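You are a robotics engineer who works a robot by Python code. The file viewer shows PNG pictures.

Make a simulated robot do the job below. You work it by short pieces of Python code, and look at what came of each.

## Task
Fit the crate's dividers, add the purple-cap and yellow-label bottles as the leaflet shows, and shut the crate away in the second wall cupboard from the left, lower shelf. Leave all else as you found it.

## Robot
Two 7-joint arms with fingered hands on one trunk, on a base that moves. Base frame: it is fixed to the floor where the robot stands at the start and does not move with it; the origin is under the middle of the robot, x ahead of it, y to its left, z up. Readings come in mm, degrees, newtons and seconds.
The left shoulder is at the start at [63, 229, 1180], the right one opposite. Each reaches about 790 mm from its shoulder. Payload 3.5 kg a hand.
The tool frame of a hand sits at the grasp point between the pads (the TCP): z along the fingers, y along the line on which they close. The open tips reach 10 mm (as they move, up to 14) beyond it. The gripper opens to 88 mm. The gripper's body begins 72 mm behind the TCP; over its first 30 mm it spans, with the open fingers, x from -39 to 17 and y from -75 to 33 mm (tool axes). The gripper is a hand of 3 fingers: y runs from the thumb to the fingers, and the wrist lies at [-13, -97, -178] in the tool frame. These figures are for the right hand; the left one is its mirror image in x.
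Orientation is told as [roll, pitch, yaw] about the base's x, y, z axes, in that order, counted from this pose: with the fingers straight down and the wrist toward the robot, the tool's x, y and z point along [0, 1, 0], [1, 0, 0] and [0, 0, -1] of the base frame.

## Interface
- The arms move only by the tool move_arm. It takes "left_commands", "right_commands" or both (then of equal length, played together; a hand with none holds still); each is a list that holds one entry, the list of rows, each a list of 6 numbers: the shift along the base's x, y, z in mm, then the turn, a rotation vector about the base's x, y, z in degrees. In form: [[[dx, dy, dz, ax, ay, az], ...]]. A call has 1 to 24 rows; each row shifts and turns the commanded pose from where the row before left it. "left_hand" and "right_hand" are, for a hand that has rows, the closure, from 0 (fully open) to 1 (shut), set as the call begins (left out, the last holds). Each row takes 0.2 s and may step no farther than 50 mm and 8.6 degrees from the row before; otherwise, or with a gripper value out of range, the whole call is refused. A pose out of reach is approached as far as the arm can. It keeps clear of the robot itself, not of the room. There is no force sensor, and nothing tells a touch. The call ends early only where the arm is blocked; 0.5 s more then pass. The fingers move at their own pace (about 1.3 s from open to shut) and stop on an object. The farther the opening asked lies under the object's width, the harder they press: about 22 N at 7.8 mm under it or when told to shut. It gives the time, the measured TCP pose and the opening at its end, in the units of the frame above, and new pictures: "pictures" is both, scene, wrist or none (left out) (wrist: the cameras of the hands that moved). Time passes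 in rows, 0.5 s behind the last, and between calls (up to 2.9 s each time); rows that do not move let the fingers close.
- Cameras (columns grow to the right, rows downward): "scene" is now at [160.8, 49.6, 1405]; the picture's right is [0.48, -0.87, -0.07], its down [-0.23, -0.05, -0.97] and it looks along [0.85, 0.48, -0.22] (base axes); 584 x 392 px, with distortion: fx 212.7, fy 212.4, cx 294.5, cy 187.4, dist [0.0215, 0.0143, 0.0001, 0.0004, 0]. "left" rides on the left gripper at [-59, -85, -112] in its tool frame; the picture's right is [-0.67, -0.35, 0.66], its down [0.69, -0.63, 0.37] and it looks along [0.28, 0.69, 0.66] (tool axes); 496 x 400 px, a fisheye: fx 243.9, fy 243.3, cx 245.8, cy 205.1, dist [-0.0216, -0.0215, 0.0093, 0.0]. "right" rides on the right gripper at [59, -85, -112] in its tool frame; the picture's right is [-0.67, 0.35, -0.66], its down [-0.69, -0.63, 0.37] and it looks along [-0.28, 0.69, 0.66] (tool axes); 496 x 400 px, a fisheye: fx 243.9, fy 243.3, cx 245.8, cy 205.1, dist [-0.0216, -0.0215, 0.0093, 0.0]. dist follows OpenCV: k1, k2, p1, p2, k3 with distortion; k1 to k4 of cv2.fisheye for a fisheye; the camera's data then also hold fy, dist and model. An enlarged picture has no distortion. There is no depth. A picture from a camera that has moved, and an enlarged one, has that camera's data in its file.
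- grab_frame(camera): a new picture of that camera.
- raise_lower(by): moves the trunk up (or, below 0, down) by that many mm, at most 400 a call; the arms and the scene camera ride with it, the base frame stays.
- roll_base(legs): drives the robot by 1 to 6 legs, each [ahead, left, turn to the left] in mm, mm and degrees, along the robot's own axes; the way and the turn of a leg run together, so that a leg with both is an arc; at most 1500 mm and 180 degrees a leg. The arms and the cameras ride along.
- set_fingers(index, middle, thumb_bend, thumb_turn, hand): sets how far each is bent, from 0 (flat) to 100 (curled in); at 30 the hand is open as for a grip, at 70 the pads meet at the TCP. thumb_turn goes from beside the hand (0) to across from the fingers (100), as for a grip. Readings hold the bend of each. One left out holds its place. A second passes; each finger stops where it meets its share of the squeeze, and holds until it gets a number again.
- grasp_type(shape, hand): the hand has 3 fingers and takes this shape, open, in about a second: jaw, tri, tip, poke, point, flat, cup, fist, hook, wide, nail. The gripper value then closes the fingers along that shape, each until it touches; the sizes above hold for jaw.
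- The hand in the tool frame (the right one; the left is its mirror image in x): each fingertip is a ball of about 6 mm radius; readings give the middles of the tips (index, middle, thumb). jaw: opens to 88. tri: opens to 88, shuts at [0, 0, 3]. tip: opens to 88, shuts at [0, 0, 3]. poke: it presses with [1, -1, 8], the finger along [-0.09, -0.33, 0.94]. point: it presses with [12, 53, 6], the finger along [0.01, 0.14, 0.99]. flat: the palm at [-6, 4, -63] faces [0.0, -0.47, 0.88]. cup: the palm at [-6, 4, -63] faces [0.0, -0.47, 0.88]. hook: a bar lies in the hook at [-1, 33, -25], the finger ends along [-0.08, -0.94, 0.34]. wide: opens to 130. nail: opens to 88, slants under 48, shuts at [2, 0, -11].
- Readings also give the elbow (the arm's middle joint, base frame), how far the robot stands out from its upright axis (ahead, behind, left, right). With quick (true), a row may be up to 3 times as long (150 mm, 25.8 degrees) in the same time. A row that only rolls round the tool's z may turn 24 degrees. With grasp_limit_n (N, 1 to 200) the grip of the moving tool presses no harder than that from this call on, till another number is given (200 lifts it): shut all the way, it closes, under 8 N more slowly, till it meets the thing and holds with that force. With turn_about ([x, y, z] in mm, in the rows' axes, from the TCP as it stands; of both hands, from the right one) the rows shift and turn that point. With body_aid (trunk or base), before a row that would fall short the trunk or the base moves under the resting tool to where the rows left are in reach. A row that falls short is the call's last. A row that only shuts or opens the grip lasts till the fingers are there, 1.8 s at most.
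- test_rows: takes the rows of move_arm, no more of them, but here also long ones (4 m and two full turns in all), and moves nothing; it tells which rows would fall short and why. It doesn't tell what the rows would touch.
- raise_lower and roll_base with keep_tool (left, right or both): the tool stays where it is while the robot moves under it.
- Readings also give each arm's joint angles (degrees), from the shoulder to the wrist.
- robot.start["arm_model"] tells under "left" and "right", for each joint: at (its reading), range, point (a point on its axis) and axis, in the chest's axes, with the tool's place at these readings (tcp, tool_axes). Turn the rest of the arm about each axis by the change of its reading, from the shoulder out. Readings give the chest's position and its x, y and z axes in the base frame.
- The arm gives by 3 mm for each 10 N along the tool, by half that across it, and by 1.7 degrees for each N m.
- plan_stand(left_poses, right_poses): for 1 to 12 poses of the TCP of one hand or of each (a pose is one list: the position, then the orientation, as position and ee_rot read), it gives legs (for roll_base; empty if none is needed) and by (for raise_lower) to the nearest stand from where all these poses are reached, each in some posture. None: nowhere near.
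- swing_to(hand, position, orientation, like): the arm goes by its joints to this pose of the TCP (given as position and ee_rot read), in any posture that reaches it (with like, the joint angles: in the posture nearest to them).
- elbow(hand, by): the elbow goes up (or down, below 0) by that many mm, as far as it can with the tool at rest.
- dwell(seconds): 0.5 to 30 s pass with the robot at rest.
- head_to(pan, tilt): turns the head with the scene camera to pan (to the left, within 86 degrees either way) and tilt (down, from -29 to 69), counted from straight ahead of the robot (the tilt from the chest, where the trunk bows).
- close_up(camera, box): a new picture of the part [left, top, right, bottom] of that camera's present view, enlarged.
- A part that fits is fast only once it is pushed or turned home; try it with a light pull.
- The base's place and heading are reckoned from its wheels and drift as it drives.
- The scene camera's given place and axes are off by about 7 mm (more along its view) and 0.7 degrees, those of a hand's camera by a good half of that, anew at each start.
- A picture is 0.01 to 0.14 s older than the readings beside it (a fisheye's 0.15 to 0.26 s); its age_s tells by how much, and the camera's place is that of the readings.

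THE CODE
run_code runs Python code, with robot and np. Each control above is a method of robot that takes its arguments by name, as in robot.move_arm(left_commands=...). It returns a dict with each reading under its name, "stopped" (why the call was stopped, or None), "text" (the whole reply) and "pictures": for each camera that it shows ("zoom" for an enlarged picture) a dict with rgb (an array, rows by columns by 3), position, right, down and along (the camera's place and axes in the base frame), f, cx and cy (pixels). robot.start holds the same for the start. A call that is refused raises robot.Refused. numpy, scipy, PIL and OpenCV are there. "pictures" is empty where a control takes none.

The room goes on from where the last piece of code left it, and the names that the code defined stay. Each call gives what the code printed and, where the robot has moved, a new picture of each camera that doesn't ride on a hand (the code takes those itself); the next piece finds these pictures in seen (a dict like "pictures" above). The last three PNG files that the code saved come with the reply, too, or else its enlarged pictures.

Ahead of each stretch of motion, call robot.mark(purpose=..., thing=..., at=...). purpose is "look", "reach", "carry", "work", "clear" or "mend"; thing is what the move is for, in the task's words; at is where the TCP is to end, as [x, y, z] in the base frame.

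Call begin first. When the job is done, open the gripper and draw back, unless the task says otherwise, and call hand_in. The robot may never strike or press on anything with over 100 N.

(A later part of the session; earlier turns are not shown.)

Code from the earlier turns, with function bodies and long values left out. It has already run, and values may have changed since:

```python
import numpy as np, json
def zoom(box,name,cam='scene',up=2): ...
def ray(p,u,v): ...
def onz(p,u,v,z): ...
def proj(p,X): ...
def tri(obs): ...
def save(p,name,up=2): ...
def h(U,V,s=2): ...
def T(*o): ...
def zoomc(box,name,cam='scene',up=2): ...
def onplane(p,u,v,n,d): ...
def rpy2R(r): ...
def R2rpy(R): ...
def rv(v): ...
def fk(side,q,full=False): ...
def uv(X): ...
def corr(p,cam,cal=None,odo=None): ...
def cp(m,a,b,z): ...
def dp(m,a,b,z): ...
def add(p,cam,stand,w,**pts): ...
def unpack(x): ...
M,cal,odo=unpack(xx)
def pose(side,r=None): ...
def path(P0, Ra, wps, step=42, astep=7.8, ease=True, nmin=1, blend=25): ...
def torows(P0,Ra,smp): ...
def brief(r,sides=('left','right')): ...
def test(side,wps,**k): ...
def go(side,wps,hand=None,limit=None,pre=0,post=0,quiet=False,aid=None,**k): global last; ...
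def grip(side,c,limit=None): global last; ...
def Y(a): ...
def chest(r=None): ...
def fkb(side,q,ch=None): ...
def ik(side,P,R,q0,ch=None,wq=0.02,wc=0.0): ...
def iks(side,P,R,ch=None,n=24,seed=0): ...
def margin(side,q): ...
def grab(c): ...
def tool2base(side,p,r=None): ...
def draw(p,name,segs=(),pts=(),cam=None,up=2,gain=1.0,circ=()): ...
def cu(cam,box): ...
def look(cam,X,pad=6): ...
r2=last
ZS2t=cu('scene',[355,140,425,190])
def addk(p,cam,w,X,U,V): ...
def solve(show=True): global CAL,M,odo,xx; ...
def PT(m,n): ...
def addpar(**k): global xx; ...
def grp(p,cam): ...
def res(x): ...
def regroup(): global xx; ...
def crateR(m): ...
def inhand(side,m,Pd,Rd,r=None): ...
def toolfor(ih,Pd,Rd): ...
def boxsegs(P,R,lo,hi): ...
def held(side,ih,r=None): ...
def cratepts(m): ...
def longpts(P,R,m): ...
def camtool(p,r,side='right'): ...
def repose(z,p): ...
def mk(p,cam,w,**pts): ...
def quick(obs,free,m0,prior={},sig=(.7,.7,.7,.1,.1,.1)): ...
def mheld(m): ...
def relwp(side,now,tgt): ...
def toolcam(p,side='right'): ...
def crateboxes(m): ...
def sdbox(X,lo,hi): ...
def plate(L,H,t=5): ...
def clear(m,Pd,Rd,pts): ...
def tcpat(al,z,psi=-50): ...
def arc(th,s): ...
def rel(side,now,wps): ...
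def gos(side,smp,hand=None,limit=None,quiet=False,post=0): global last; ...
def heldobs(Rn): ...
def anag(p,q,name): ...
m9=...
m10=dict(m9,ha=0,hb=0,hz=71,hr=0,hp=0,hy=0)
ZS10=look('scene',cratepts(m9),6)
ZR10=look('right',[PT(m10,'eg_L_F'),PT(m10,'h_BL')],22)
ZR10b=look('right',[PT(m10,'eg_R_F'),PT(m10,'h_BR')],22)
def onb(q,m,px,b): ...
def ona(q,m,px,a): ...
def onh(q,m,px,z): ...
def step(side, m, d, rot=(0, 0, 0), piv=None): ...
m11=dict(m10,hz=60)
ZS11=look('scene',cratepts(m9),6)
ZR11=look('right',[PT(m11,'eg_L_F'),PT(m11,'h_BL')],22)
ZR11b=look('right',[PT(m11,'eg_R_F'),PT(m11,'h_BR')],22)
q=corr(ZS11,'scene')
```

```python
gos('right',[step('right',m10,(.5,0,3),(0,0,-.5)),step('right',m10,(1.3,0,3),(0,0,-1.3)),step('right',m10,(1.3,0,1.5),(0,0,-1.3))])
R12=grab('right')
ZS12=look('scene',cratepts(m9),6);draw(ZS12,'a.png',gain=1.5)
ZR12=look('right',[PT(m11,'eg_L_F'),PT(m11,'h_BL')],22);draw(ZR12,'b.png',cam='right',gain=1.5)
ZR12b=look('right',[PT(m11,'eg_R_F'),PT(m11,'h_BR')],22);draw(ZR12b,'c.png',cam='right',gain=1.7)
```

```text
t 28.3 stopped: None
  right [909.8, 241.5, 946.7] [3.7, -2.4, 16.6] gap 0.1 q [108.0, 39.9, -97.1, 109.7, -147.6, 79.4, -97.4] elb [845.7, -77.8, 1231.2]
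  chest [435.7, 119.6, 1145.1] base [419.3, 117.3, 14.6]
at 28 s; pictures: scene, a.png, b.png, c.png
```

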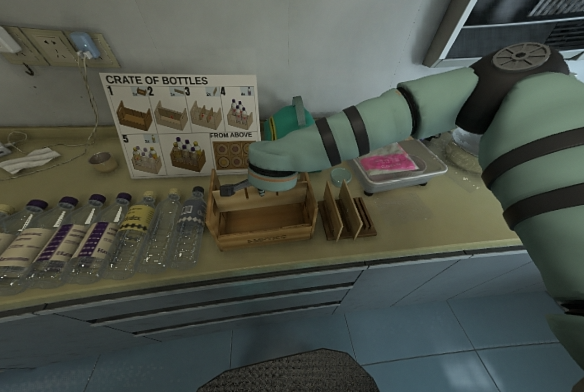

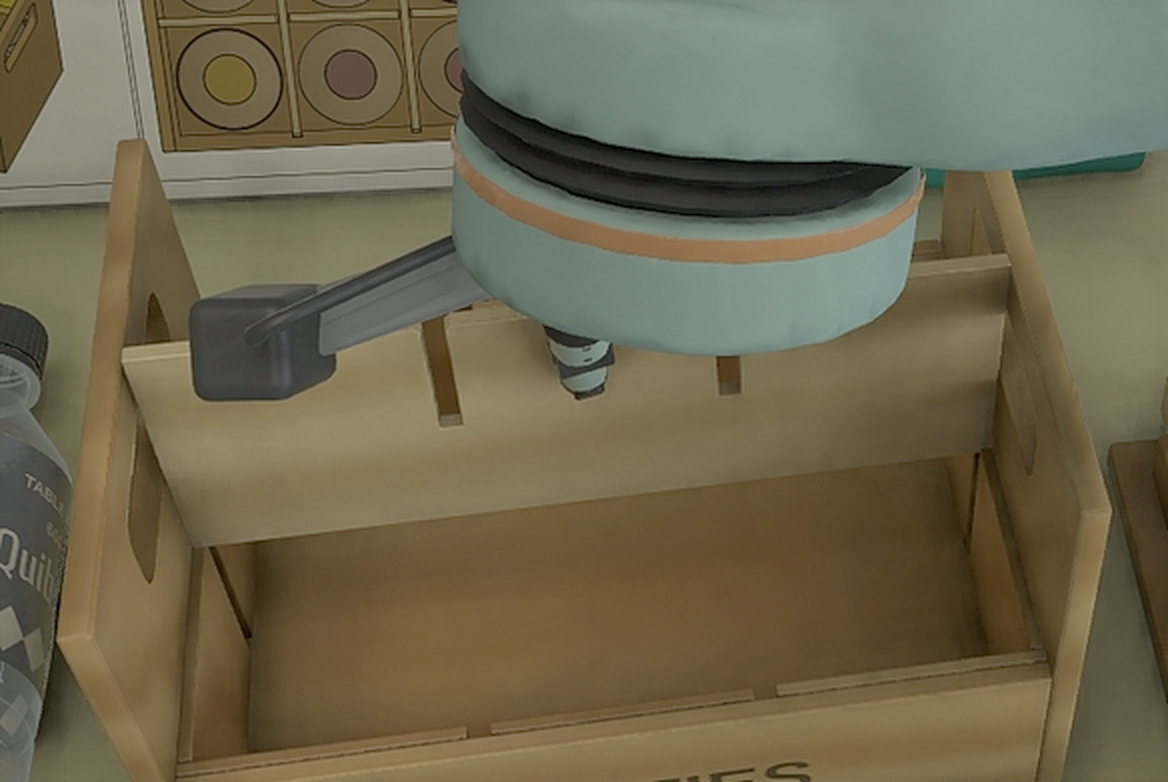

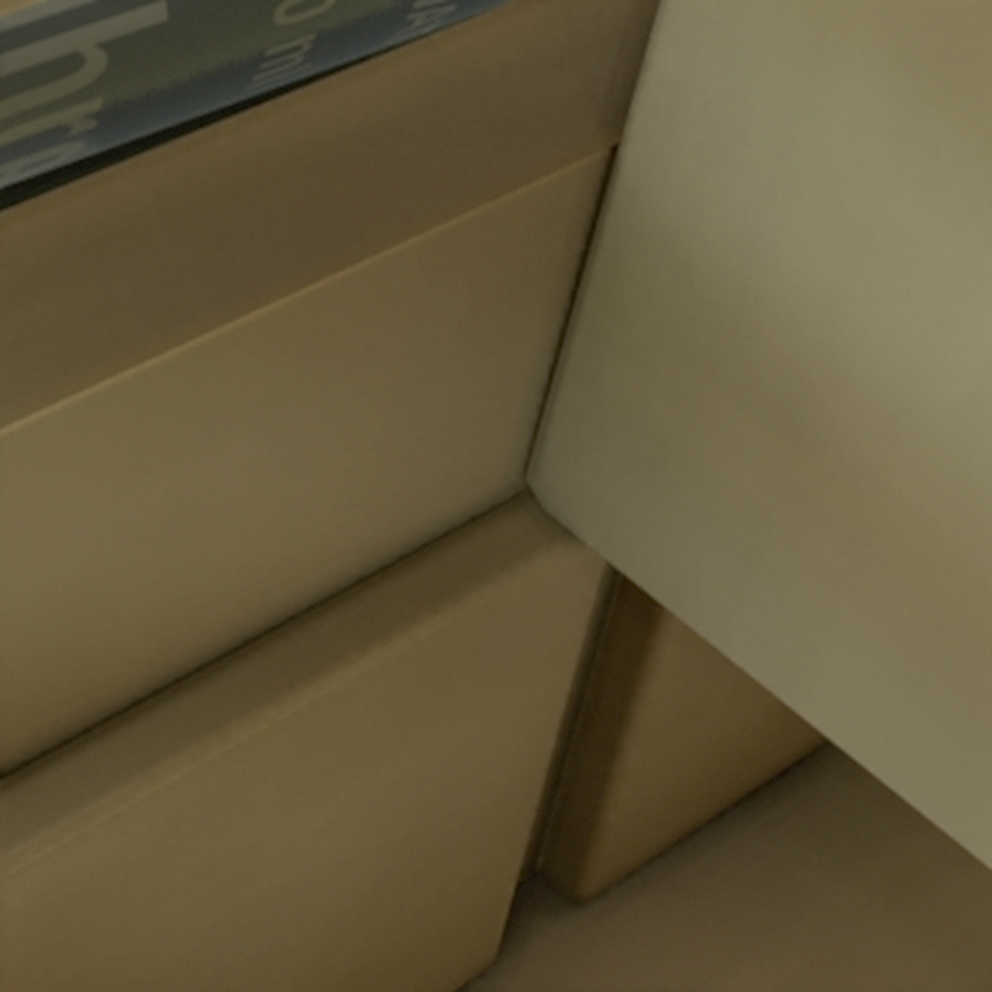

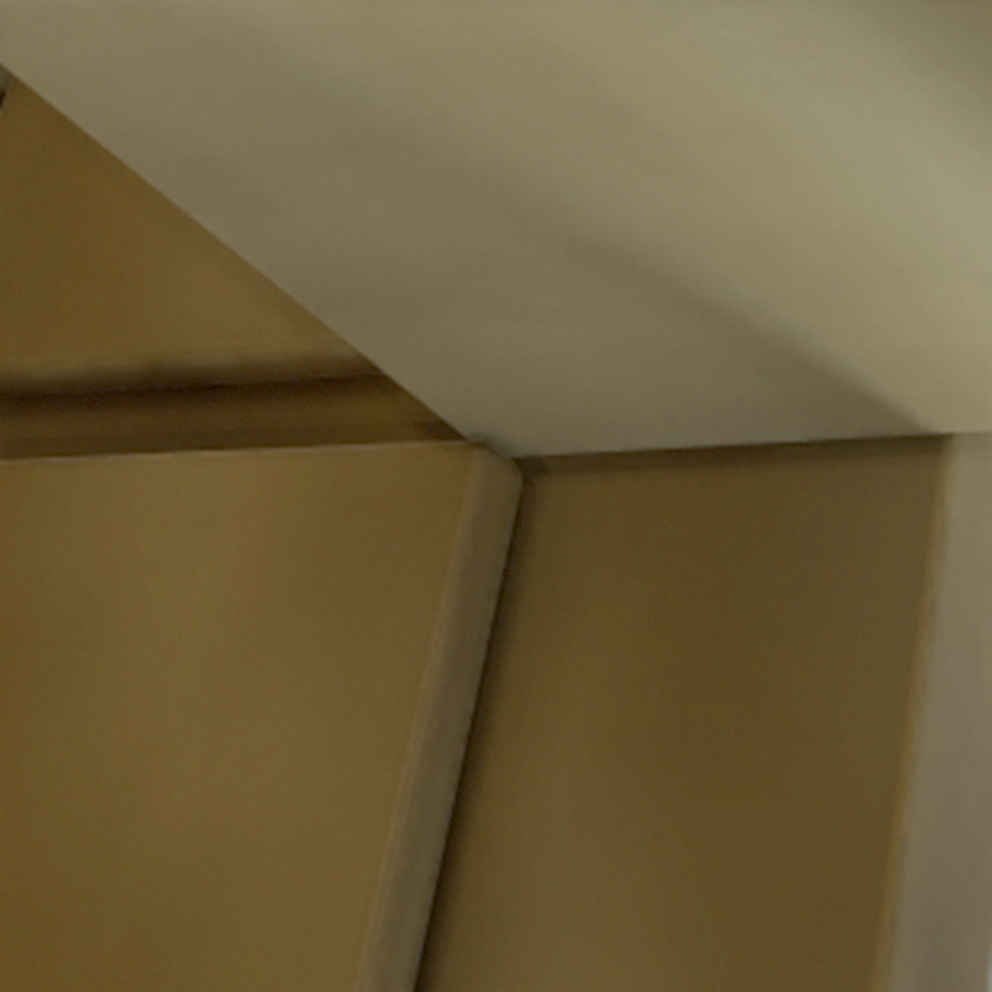

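```python
gos('right',[step('right',m10,(0.2,0,1.2)),step('right',m10,(.4,0,2.4)),step('right',m10,(.6,0,3.4))])
def endviews(m,n=22):
    a=look('scene',cratepts(m),6);draw(a,'a.png',gain=1.5)
    b=look('right',[PT(m,'eg_L_F'),PT(m,'h_BL')],n);draw(b,'b.png',gain=1.5)
    c=look('right',[PT(m,'eg_R_F'),PT(m,'h_BR')],n);draw(c,'c.png',gain=1.7)
    return a,b,c
ZS13,ZR13,ZR13b=endviews(m11)
```

```text
t 29.5 stopped: None
  right [911.8, 242.7, 947.6] [3.7, -2.4, 16.6] gap 0.1 q [108.2, 39.8, -97.1, 109.5, -147.3, 79.5, -97.6] elb [846.1, -75.9, 1230.6]
  chest [437.4, 119.1, 1145.0] base [419.4, 117.3, 14.6]
at 29 s; pictures: scene, a.png, b.png, c.png
```

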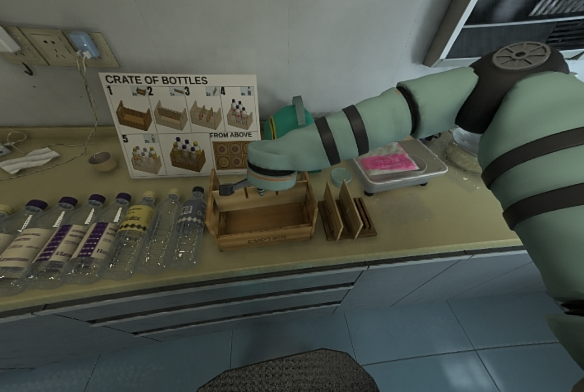

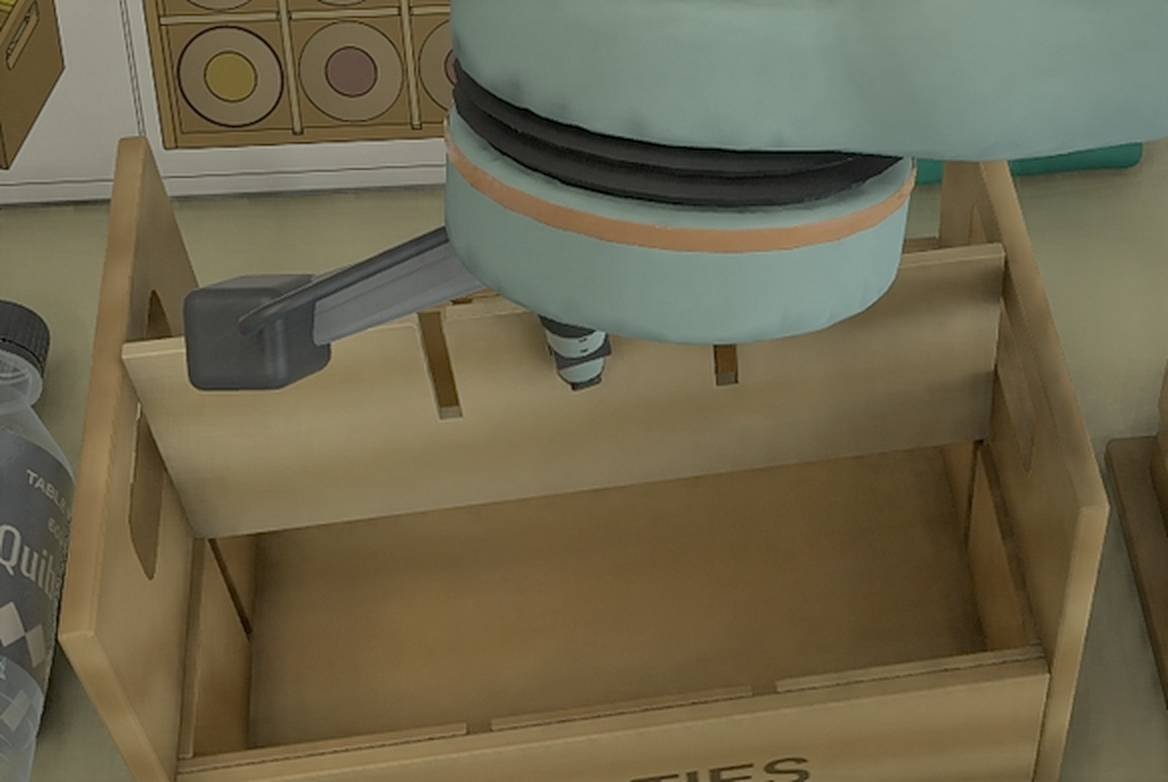

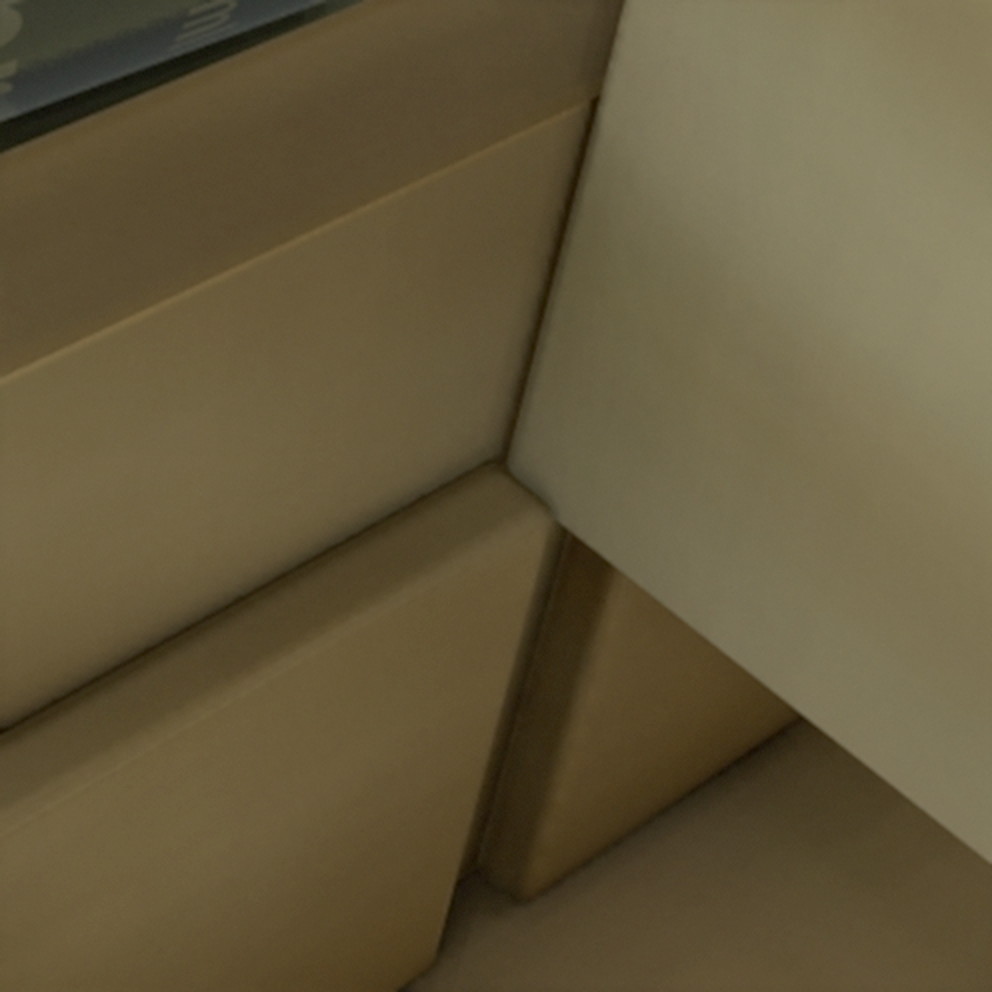

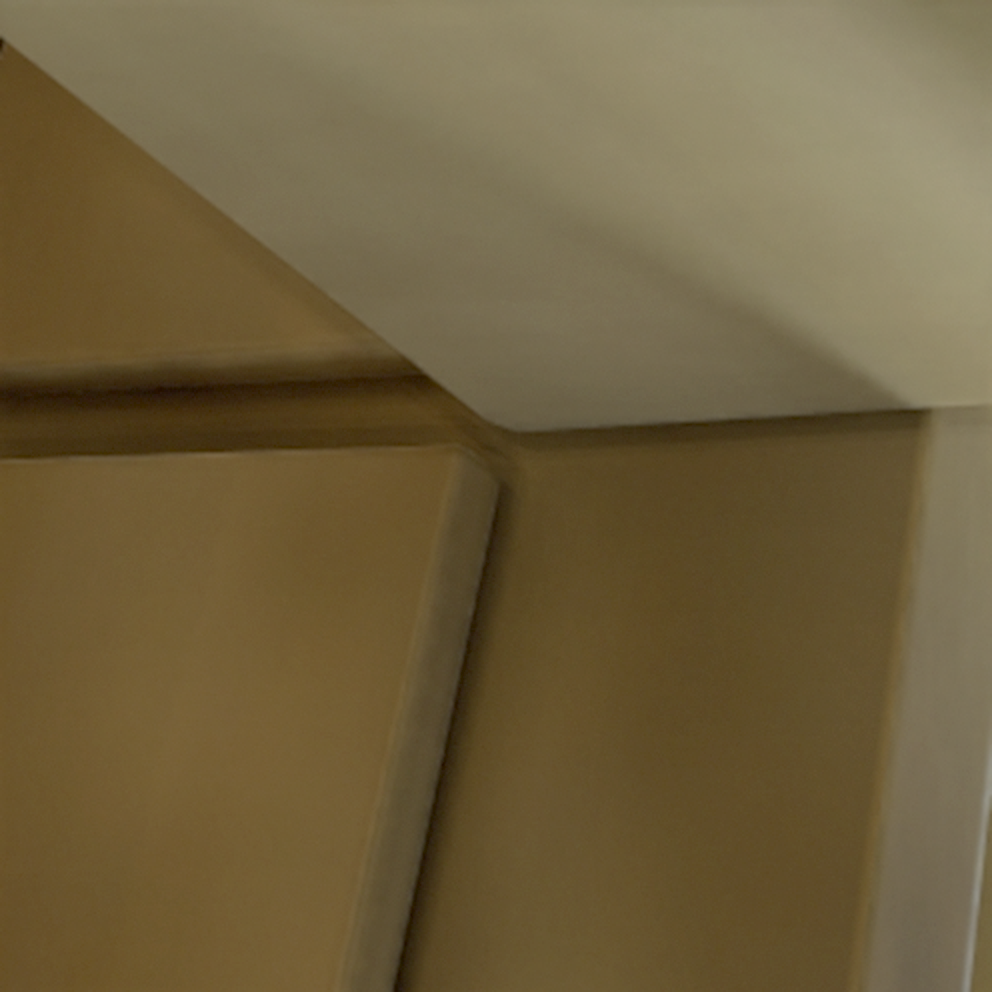

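```python
pv=cp(m10,0,112,65)
gos('right',[step('right',m10,(0,0,z),(0,p_,y_),pv) for z,p_,y_ in[(0,-.5,-.35),(-2,-1,-.4),(-5,-1.5,-.4),(-8,-1.5,-.4)]])
ZS14,ZR14,ZR14b=endviews(m11)
```

```text
t 30.5 stopped: None
  right [907.7, 240.5, 945.4] [4.1, -3.9, 16.2] gap 0.1 q [107.9, 39.6, -97.9, 110.8, -150.3, 80.3, -95.0] elb [847.8, -75.3, 1229.7]
  chest [436.0, 117.5, 1145.1] base [419.4, 117.3, 14.6]
at 30 s; pictures: scene, a.png, b.png, c.png
```

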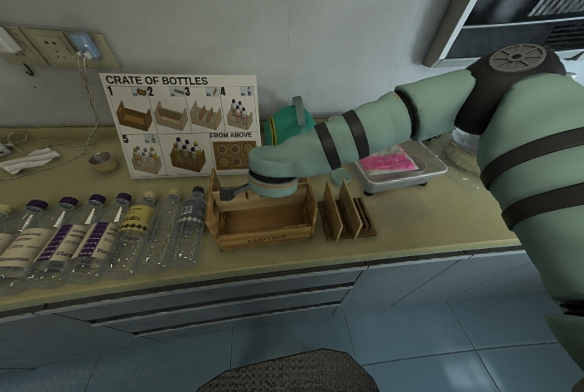

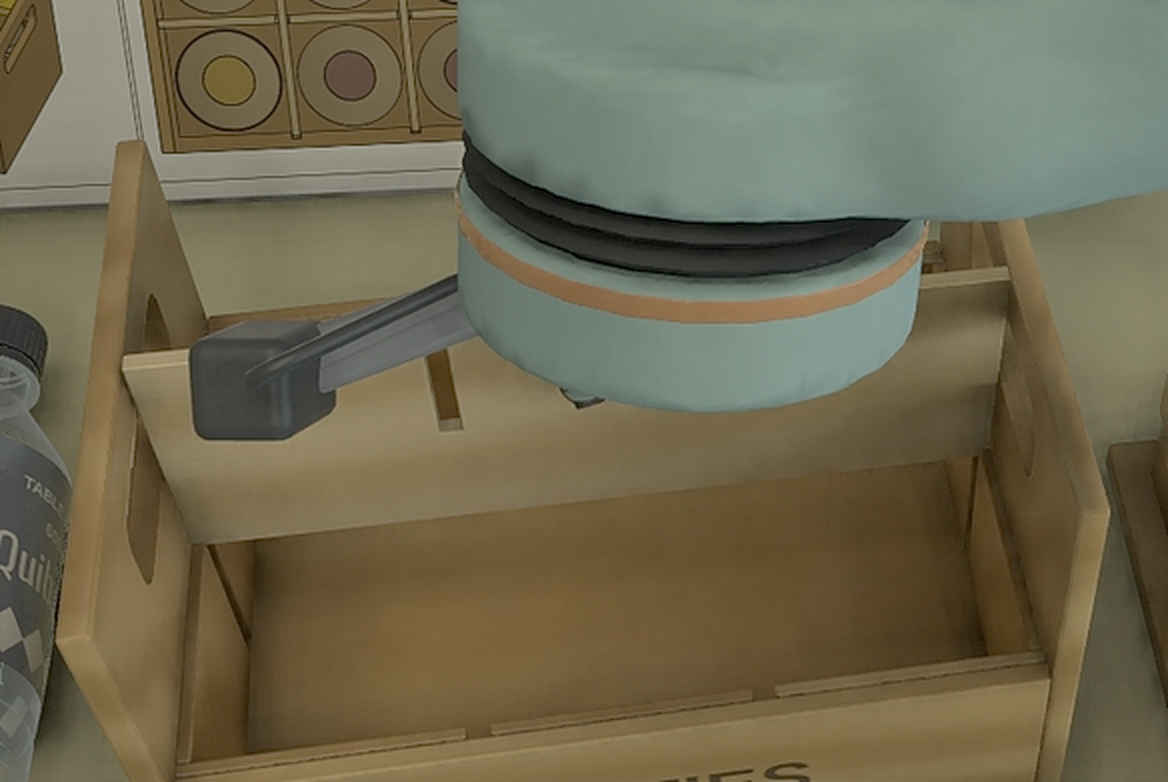

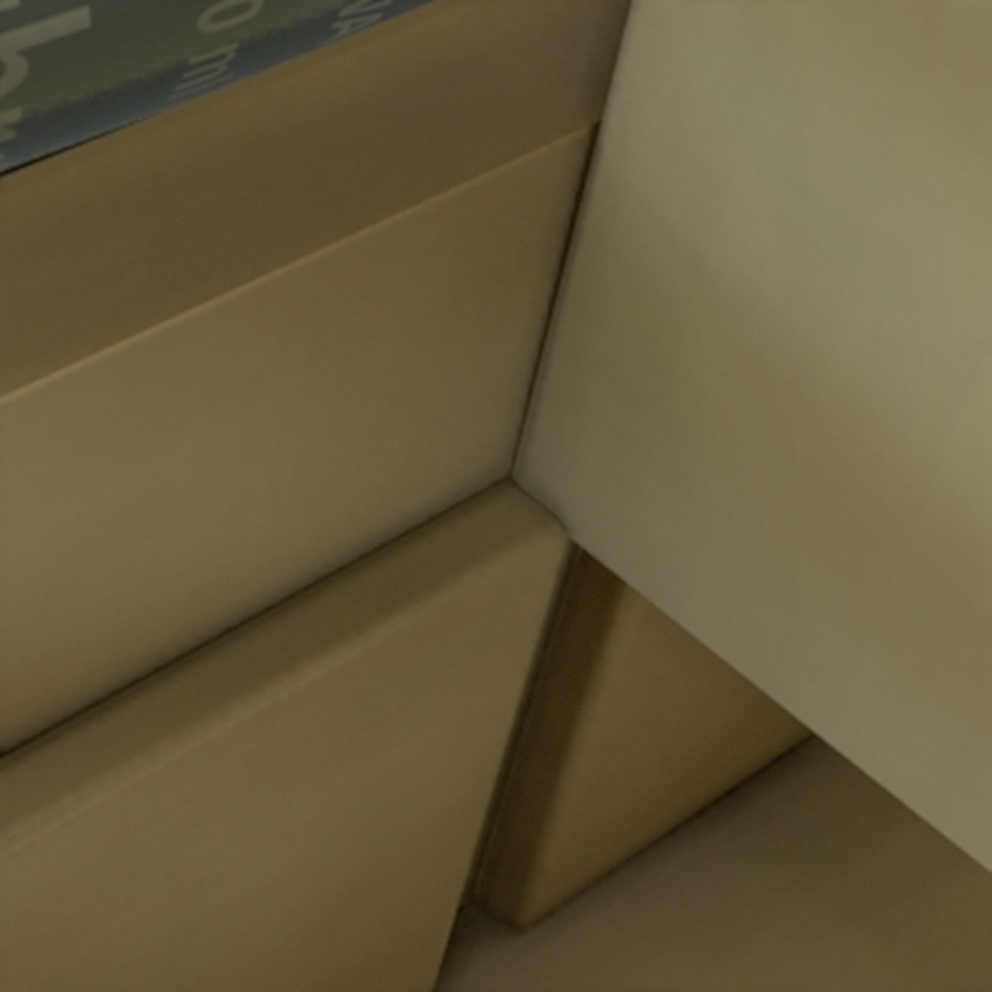

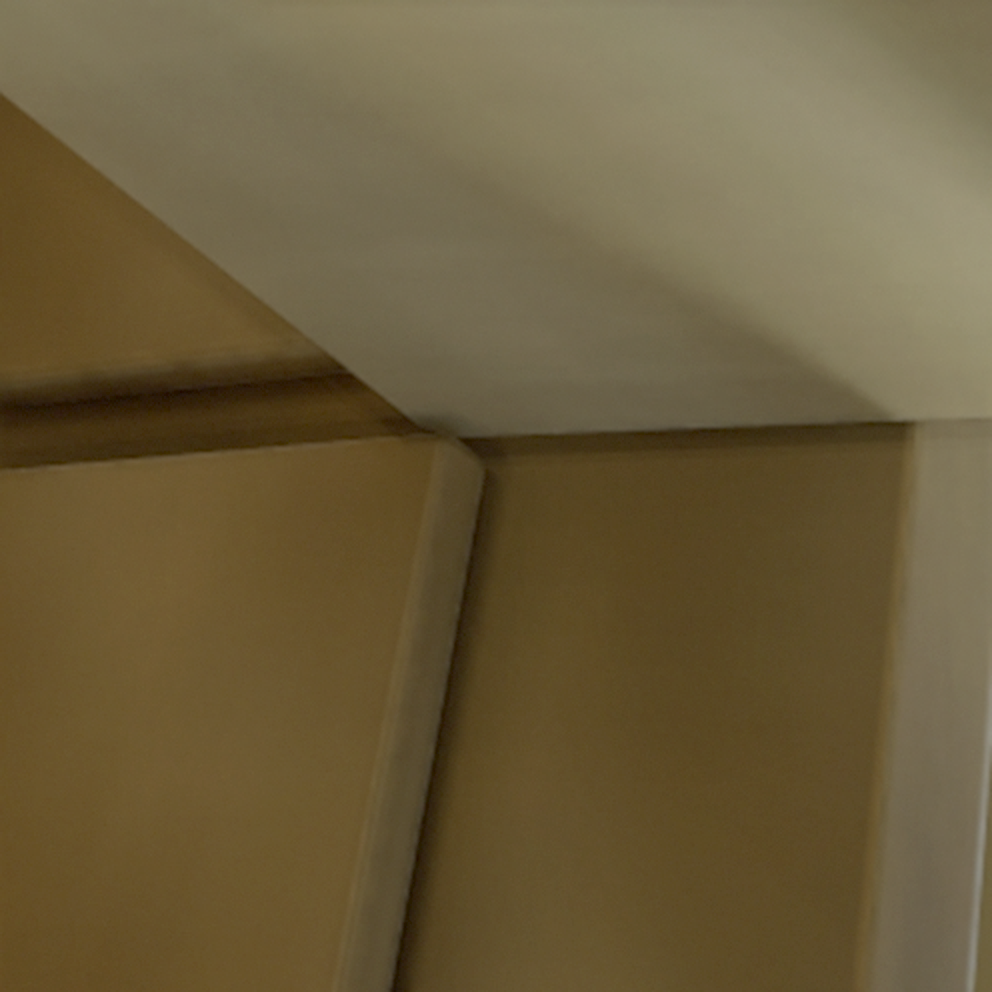

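```python
pv=cp(m10,0,-112,65)
gos('right',[step('right',m10,(0,0,z),(0,0,y_),pv) for z,y_ in[(3,-.3),(5,-.55),(5,-.6),(3,-.6),(0,-.6),(-3,-.5)]])
ZS15,ZR15,ZR15b=endviews(m11)
```

```text
t 32.0 stopped: None
  right [910.3, 240.3, 936.7] [3.9, -3.7, 15.6] gap 0.1 q [107.3, 38.9, -98.4, 110.4, -151.2, 80.4, -94.1] elb [850.4, -74.4, 1223.6]
  chest [437.3, 118.3, 1144.9] base [419.3, 117.3, 14.6]
at 32 s; pictures: scene, a.png, b.png, c.png
```

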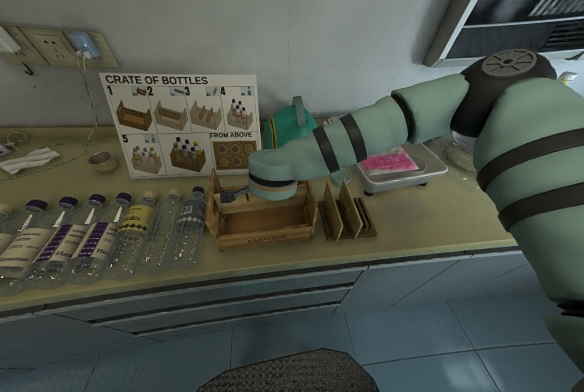

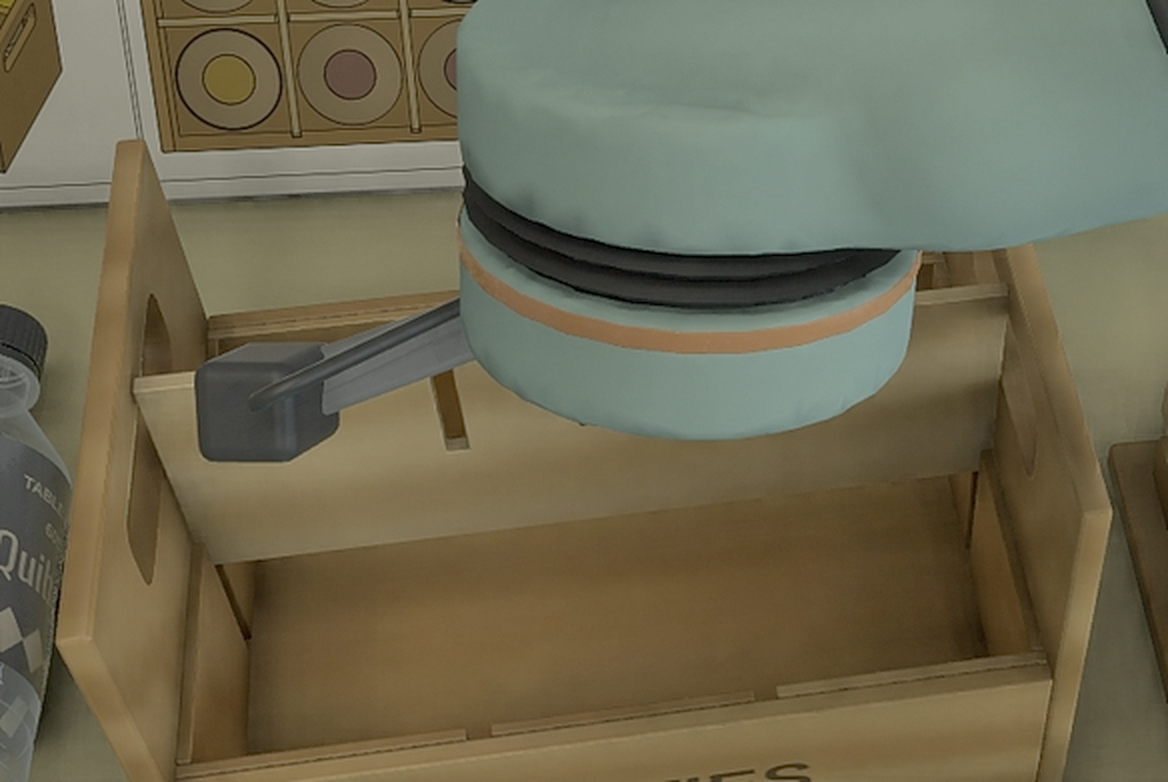

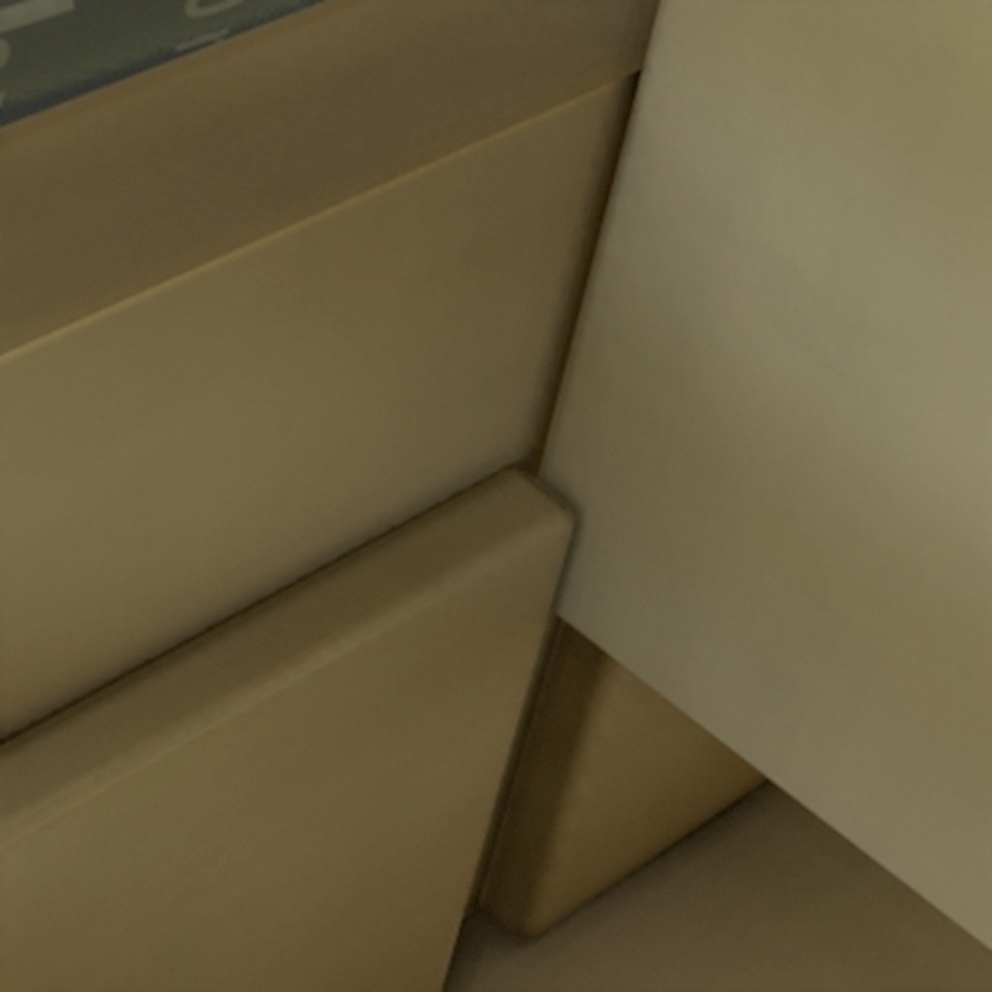

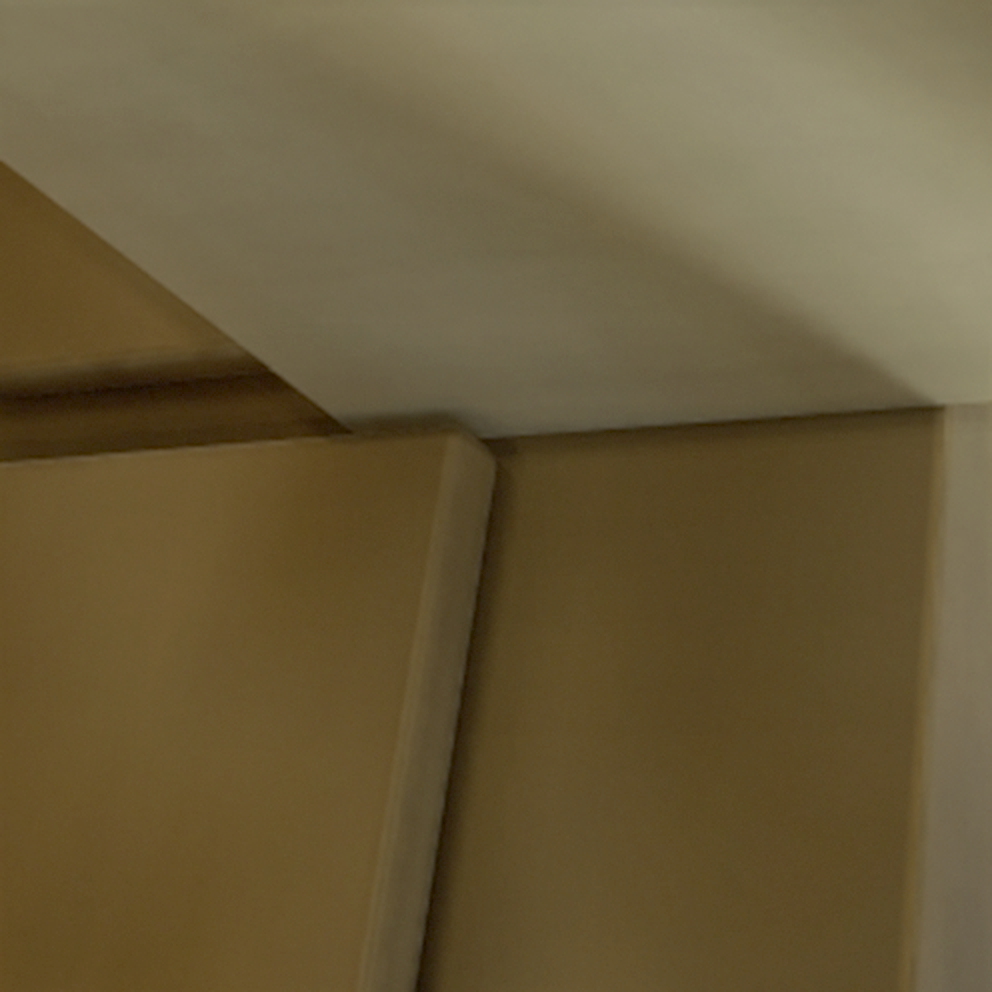

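```python
gos('right',[step('right',m10,(0,0,-z)) for z in(6,15,25,34,41,45)])
ZS16,ZR16,ZR16b=endviews(dict(m11,hz=7),25)
R16=grab('right');P,R=toolcam(R16);print((P-cp(m10,0,0,0))@crateR(m10))
```

```text
t 33.6 stopped: None
  right [910.5, 241.8, 892.0] [3.9, -3.8, 15.5] gap 0.1 q [102.8, 36.0, -101.2, 108.3, -156.9, 79.0, -90.3] elb [850.4, -65.4, 1197.2]
  chest [437.4, 118.4, 1144.9] base [419.3, 117.3, 14.6]
[ 1.5  0.8 71.9]
at 34 s; pictures: scene, a.png, b.png, c.png
```

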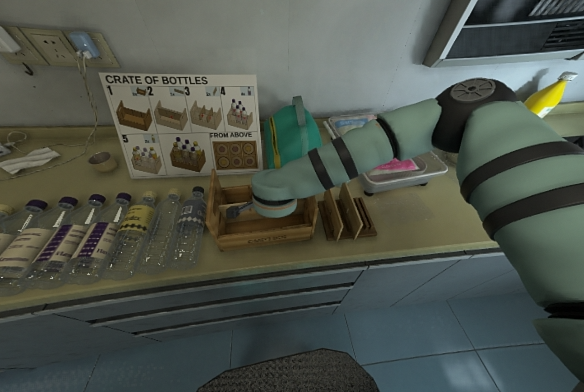

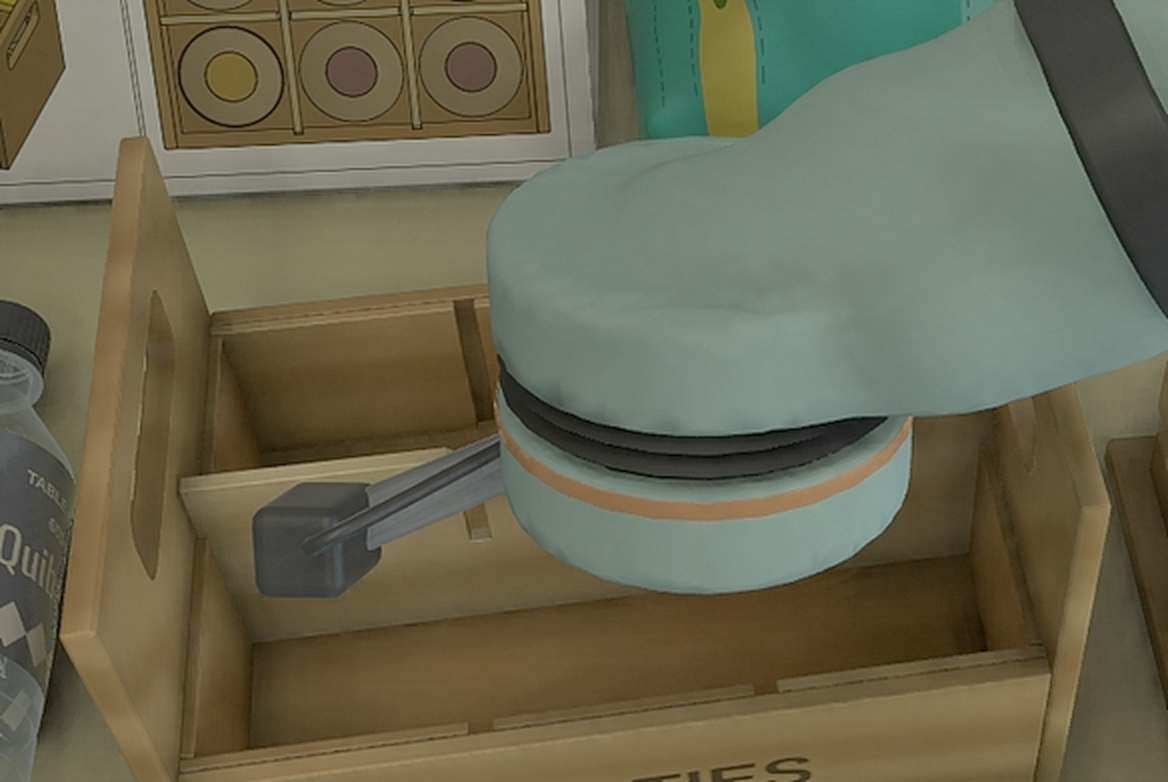

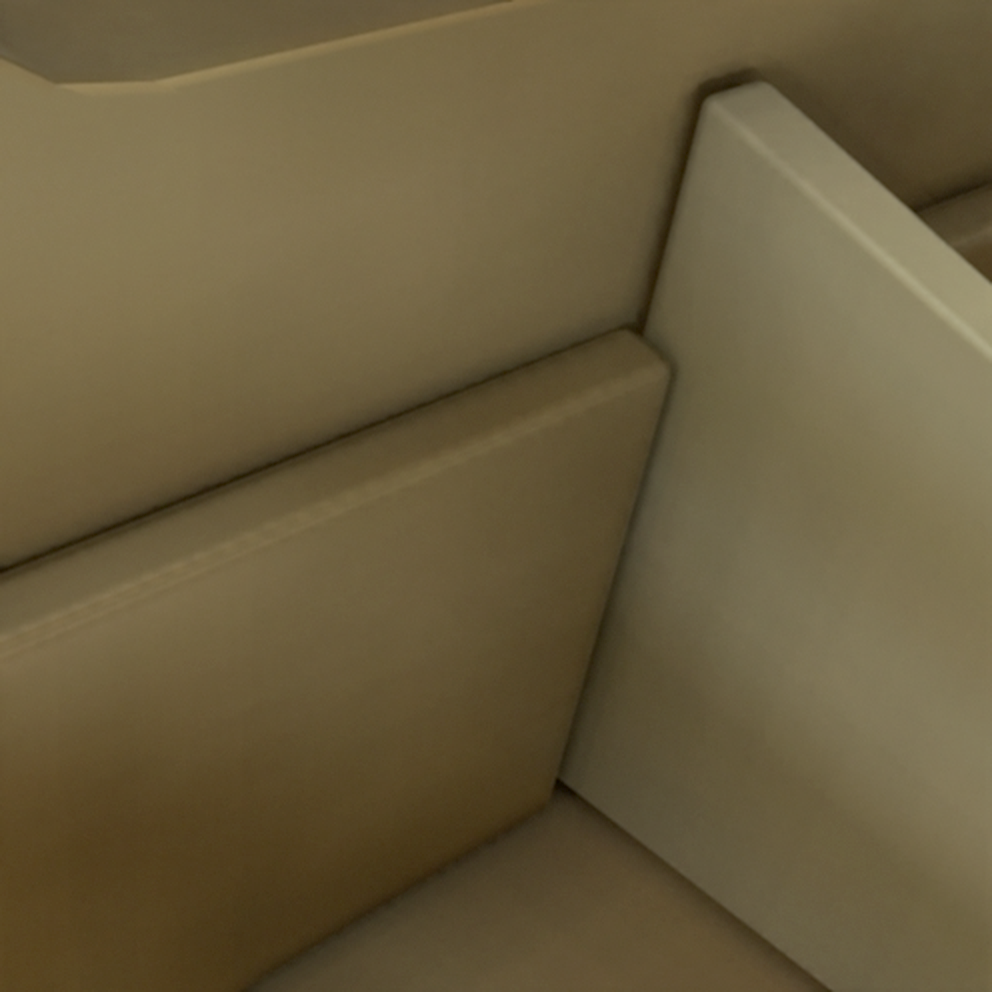

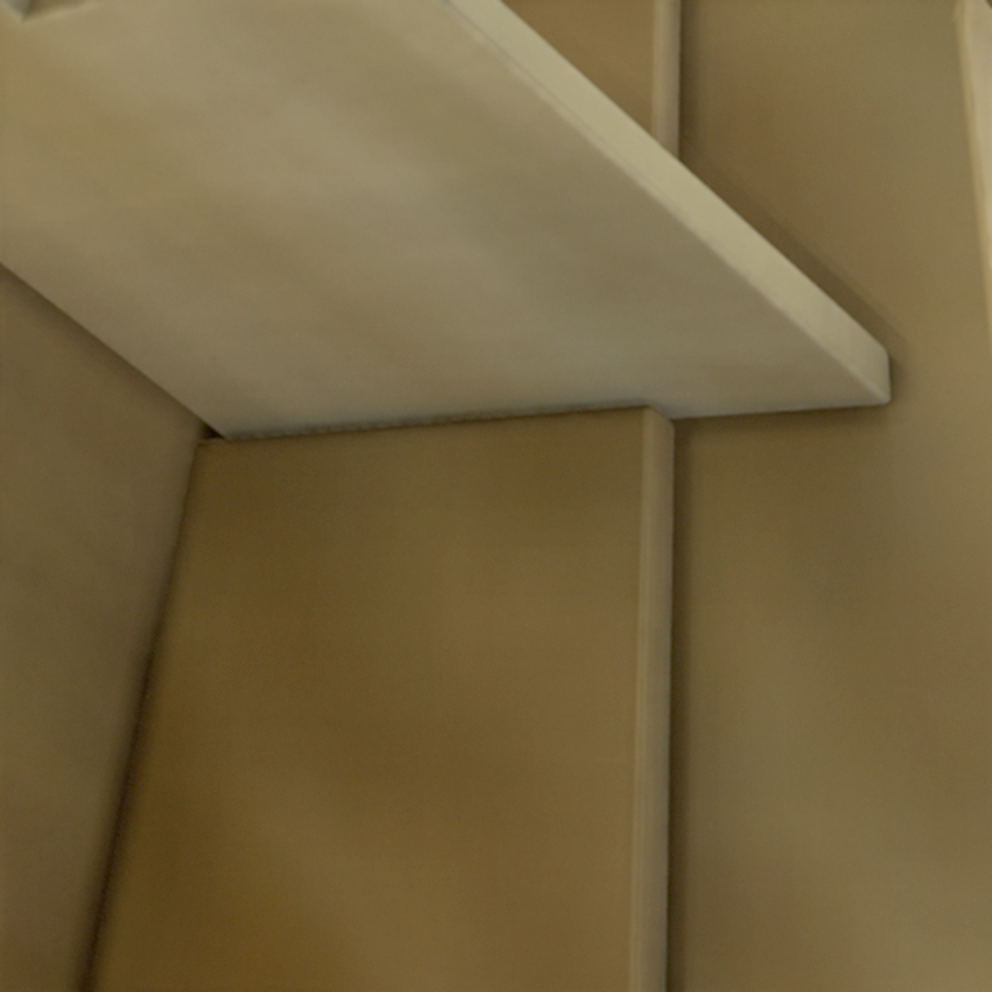

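```python
gos('right',[step('right',m10,(0,0,-z)) for z in(2.5,5)])
ZR17=look('right',[PT(dict(m11,hz=7),'h_BL')],14);draw(ZR17,'a.png',gain=1.6)
robot.mark(purpose='clear',thing='long divider',at=list(cp(m10,0,0,200)))
grip('right',0.55)
P,R=pose('right',r2);q=corr(ZS2t,'scene')
for nm,px,x in [('nail',(243,630),0),('j',(220,515),0),('j2',(258,385),0),('base',(300,275),0),('ring',(150,160),-13),('ring',(125,60),-13),('fing',(650,683),-9),('fing',(795,615),-12),('fing',(922,495),-14),('fing',(908,270),-16)]:
    X=onplane(q,*h(*px),R[:,0],P@R[:,0]+x);print(nm,(X-P)@R)
ZS17=look('scene',cratepts(m10),6);draw(ZS17,'b.png',gain=1.5)
```

```text
t 34.3 stopped: None
  right [909.7, 241.4, 890.3] [3.9, -3.8, 15.5] gap 0.1 q [102.3, 35.8, -101.4, 108.0, -157.4, 78.8, -90.0] elb [853.2, -66.1, 1192.1]
  chest [436.8, 118.1, 1145.0] base [419.3, 117.3, 14.6]
t 35.9 stopped: None
  right [909.8, 240.2, 885.6] [3.9, -3.7, 15.6] gap 39.0 q [102.2, 35.7, -101.5, 108.0, -157.5, 78.7, -89.9] elb [851.5, -65.6, 1195.5]
  chest [437.4, 118.2, 1144.9] base [419.3, 117.3, 14.6]
  tips [[4.1, 26.4, 3.0], [-9.3, 26.0, 3.1], [0.0, -27.1, 3.5]] [52.0, 52.0, 52.0, 100.0]
nail [  0.  -32.8   4.6]
j [ -0.  -43.6 -20.5]
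j2 [  0.  -45.4 -45.8]
base [  0.  -45.3 -65.5]
ring [-13.  -79.4 -97.8]
ring [ -13.   -86.7 -113.4]
fing [-9.  31.3 14.1]
fing [-12.   46.3  -2.2]
fing [-14.   53.4 -28.1]
fing [-16.   29.6 -73.4]
at 36 s; pictures: scene, a.png, b.png
```

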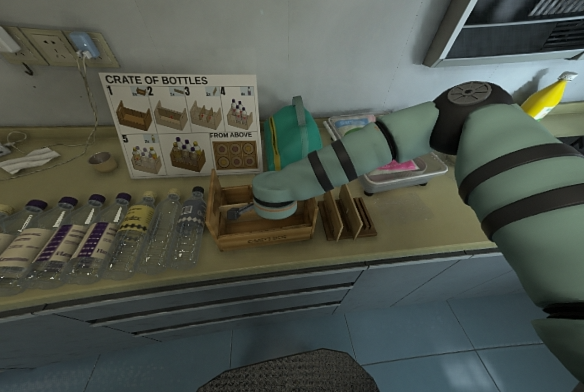

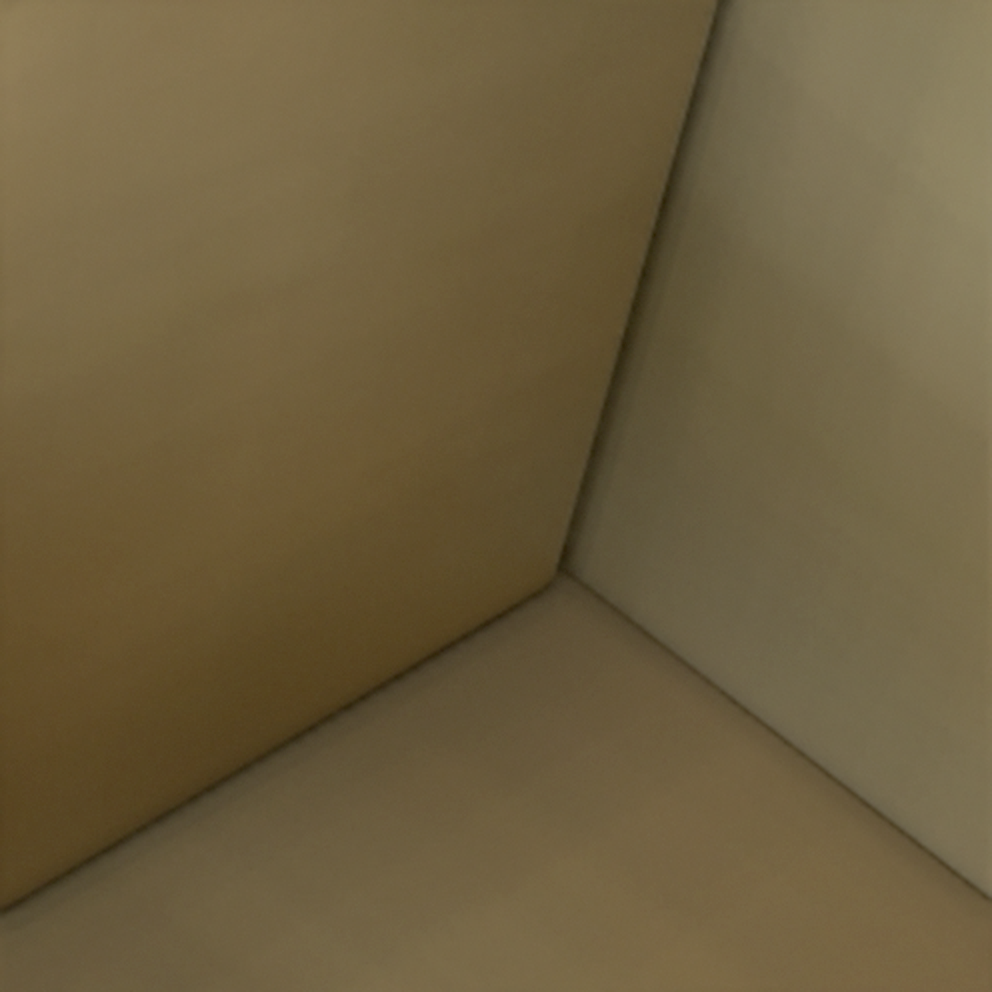

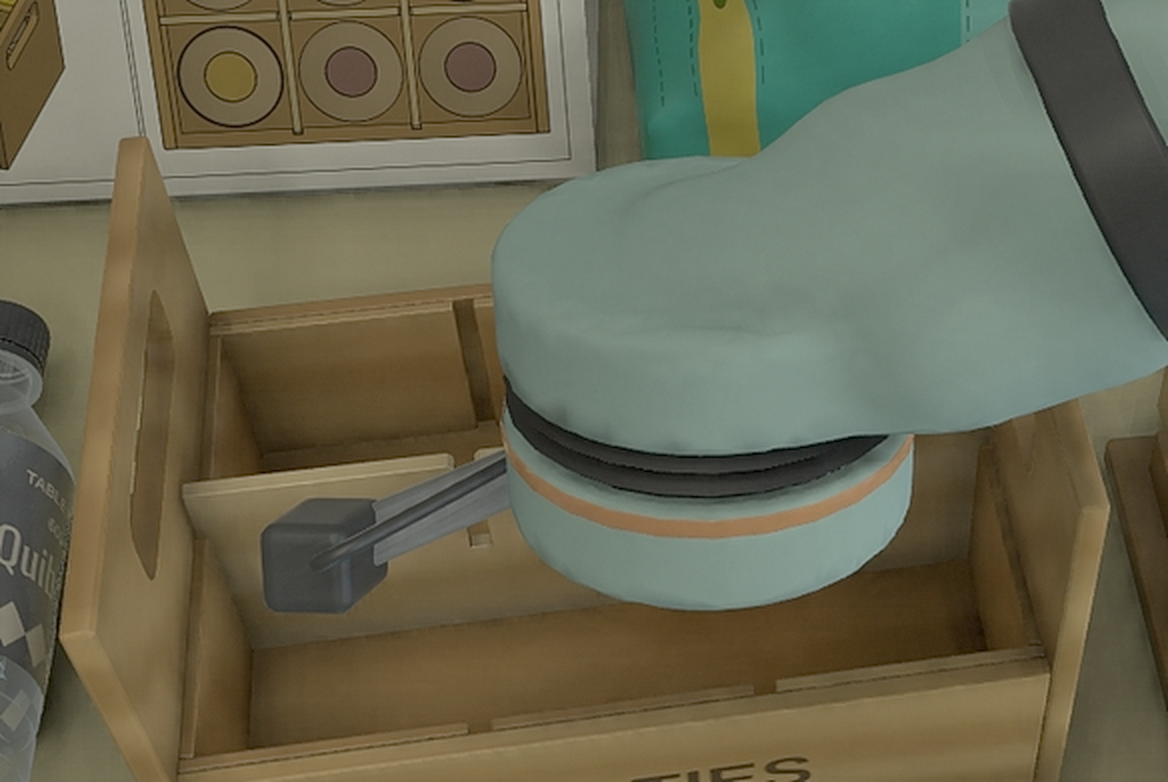

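```python
dpts=[PT(M,'d_%d_%s'%(i,k)) for i in(0,1) for k in('Ft','Fb','Bt')]
G=dp(M,-25,0,M['dh']-14);Rg=Y(M['dyaw']-90)
robot.mark(purpose='reach',thing='short divider',at=list(G))
P,R=pose('right')
go('right',[(P+[0,0,75],R),(cp(m10,-5,-60,185),Y(-10)),(G+[0,0,110],Y(-68)),(G+[0,0,45],Rg)],step=40)
R18=grab('right')
ZS18=look('scene',dpts+[G+[0,0,50]],10);draw(ZS18,'a.png',cam='scene',pts=dpts,gain=1.4)
ZR18=look('right',dpts[3:],10);draw(ZR18,'b.png',cam='right',pts=dpts,gain=1.4)
ZS18c=look('scene',cratepts(m10),6);draw(ZS18c,'c.png',cam='scene',pts=cratepts(m10),gain=1.5)
```

```text
t 40.1 stopped: None
  right [912.5, 6.9, 941.0] [-0.4, -0.3, -77.2] gap 38.9 q [107.2, 55.2, -104.0, 111.3, -133.0, 123.6, -56.9] elb [840.9, -158.5, 1245.0]
  chest [435.4, 118.2, 1150.5] base [419.3, 117.3, 14.6]
at 40 s; pictures: scene, a.png, b.png, c.png
```

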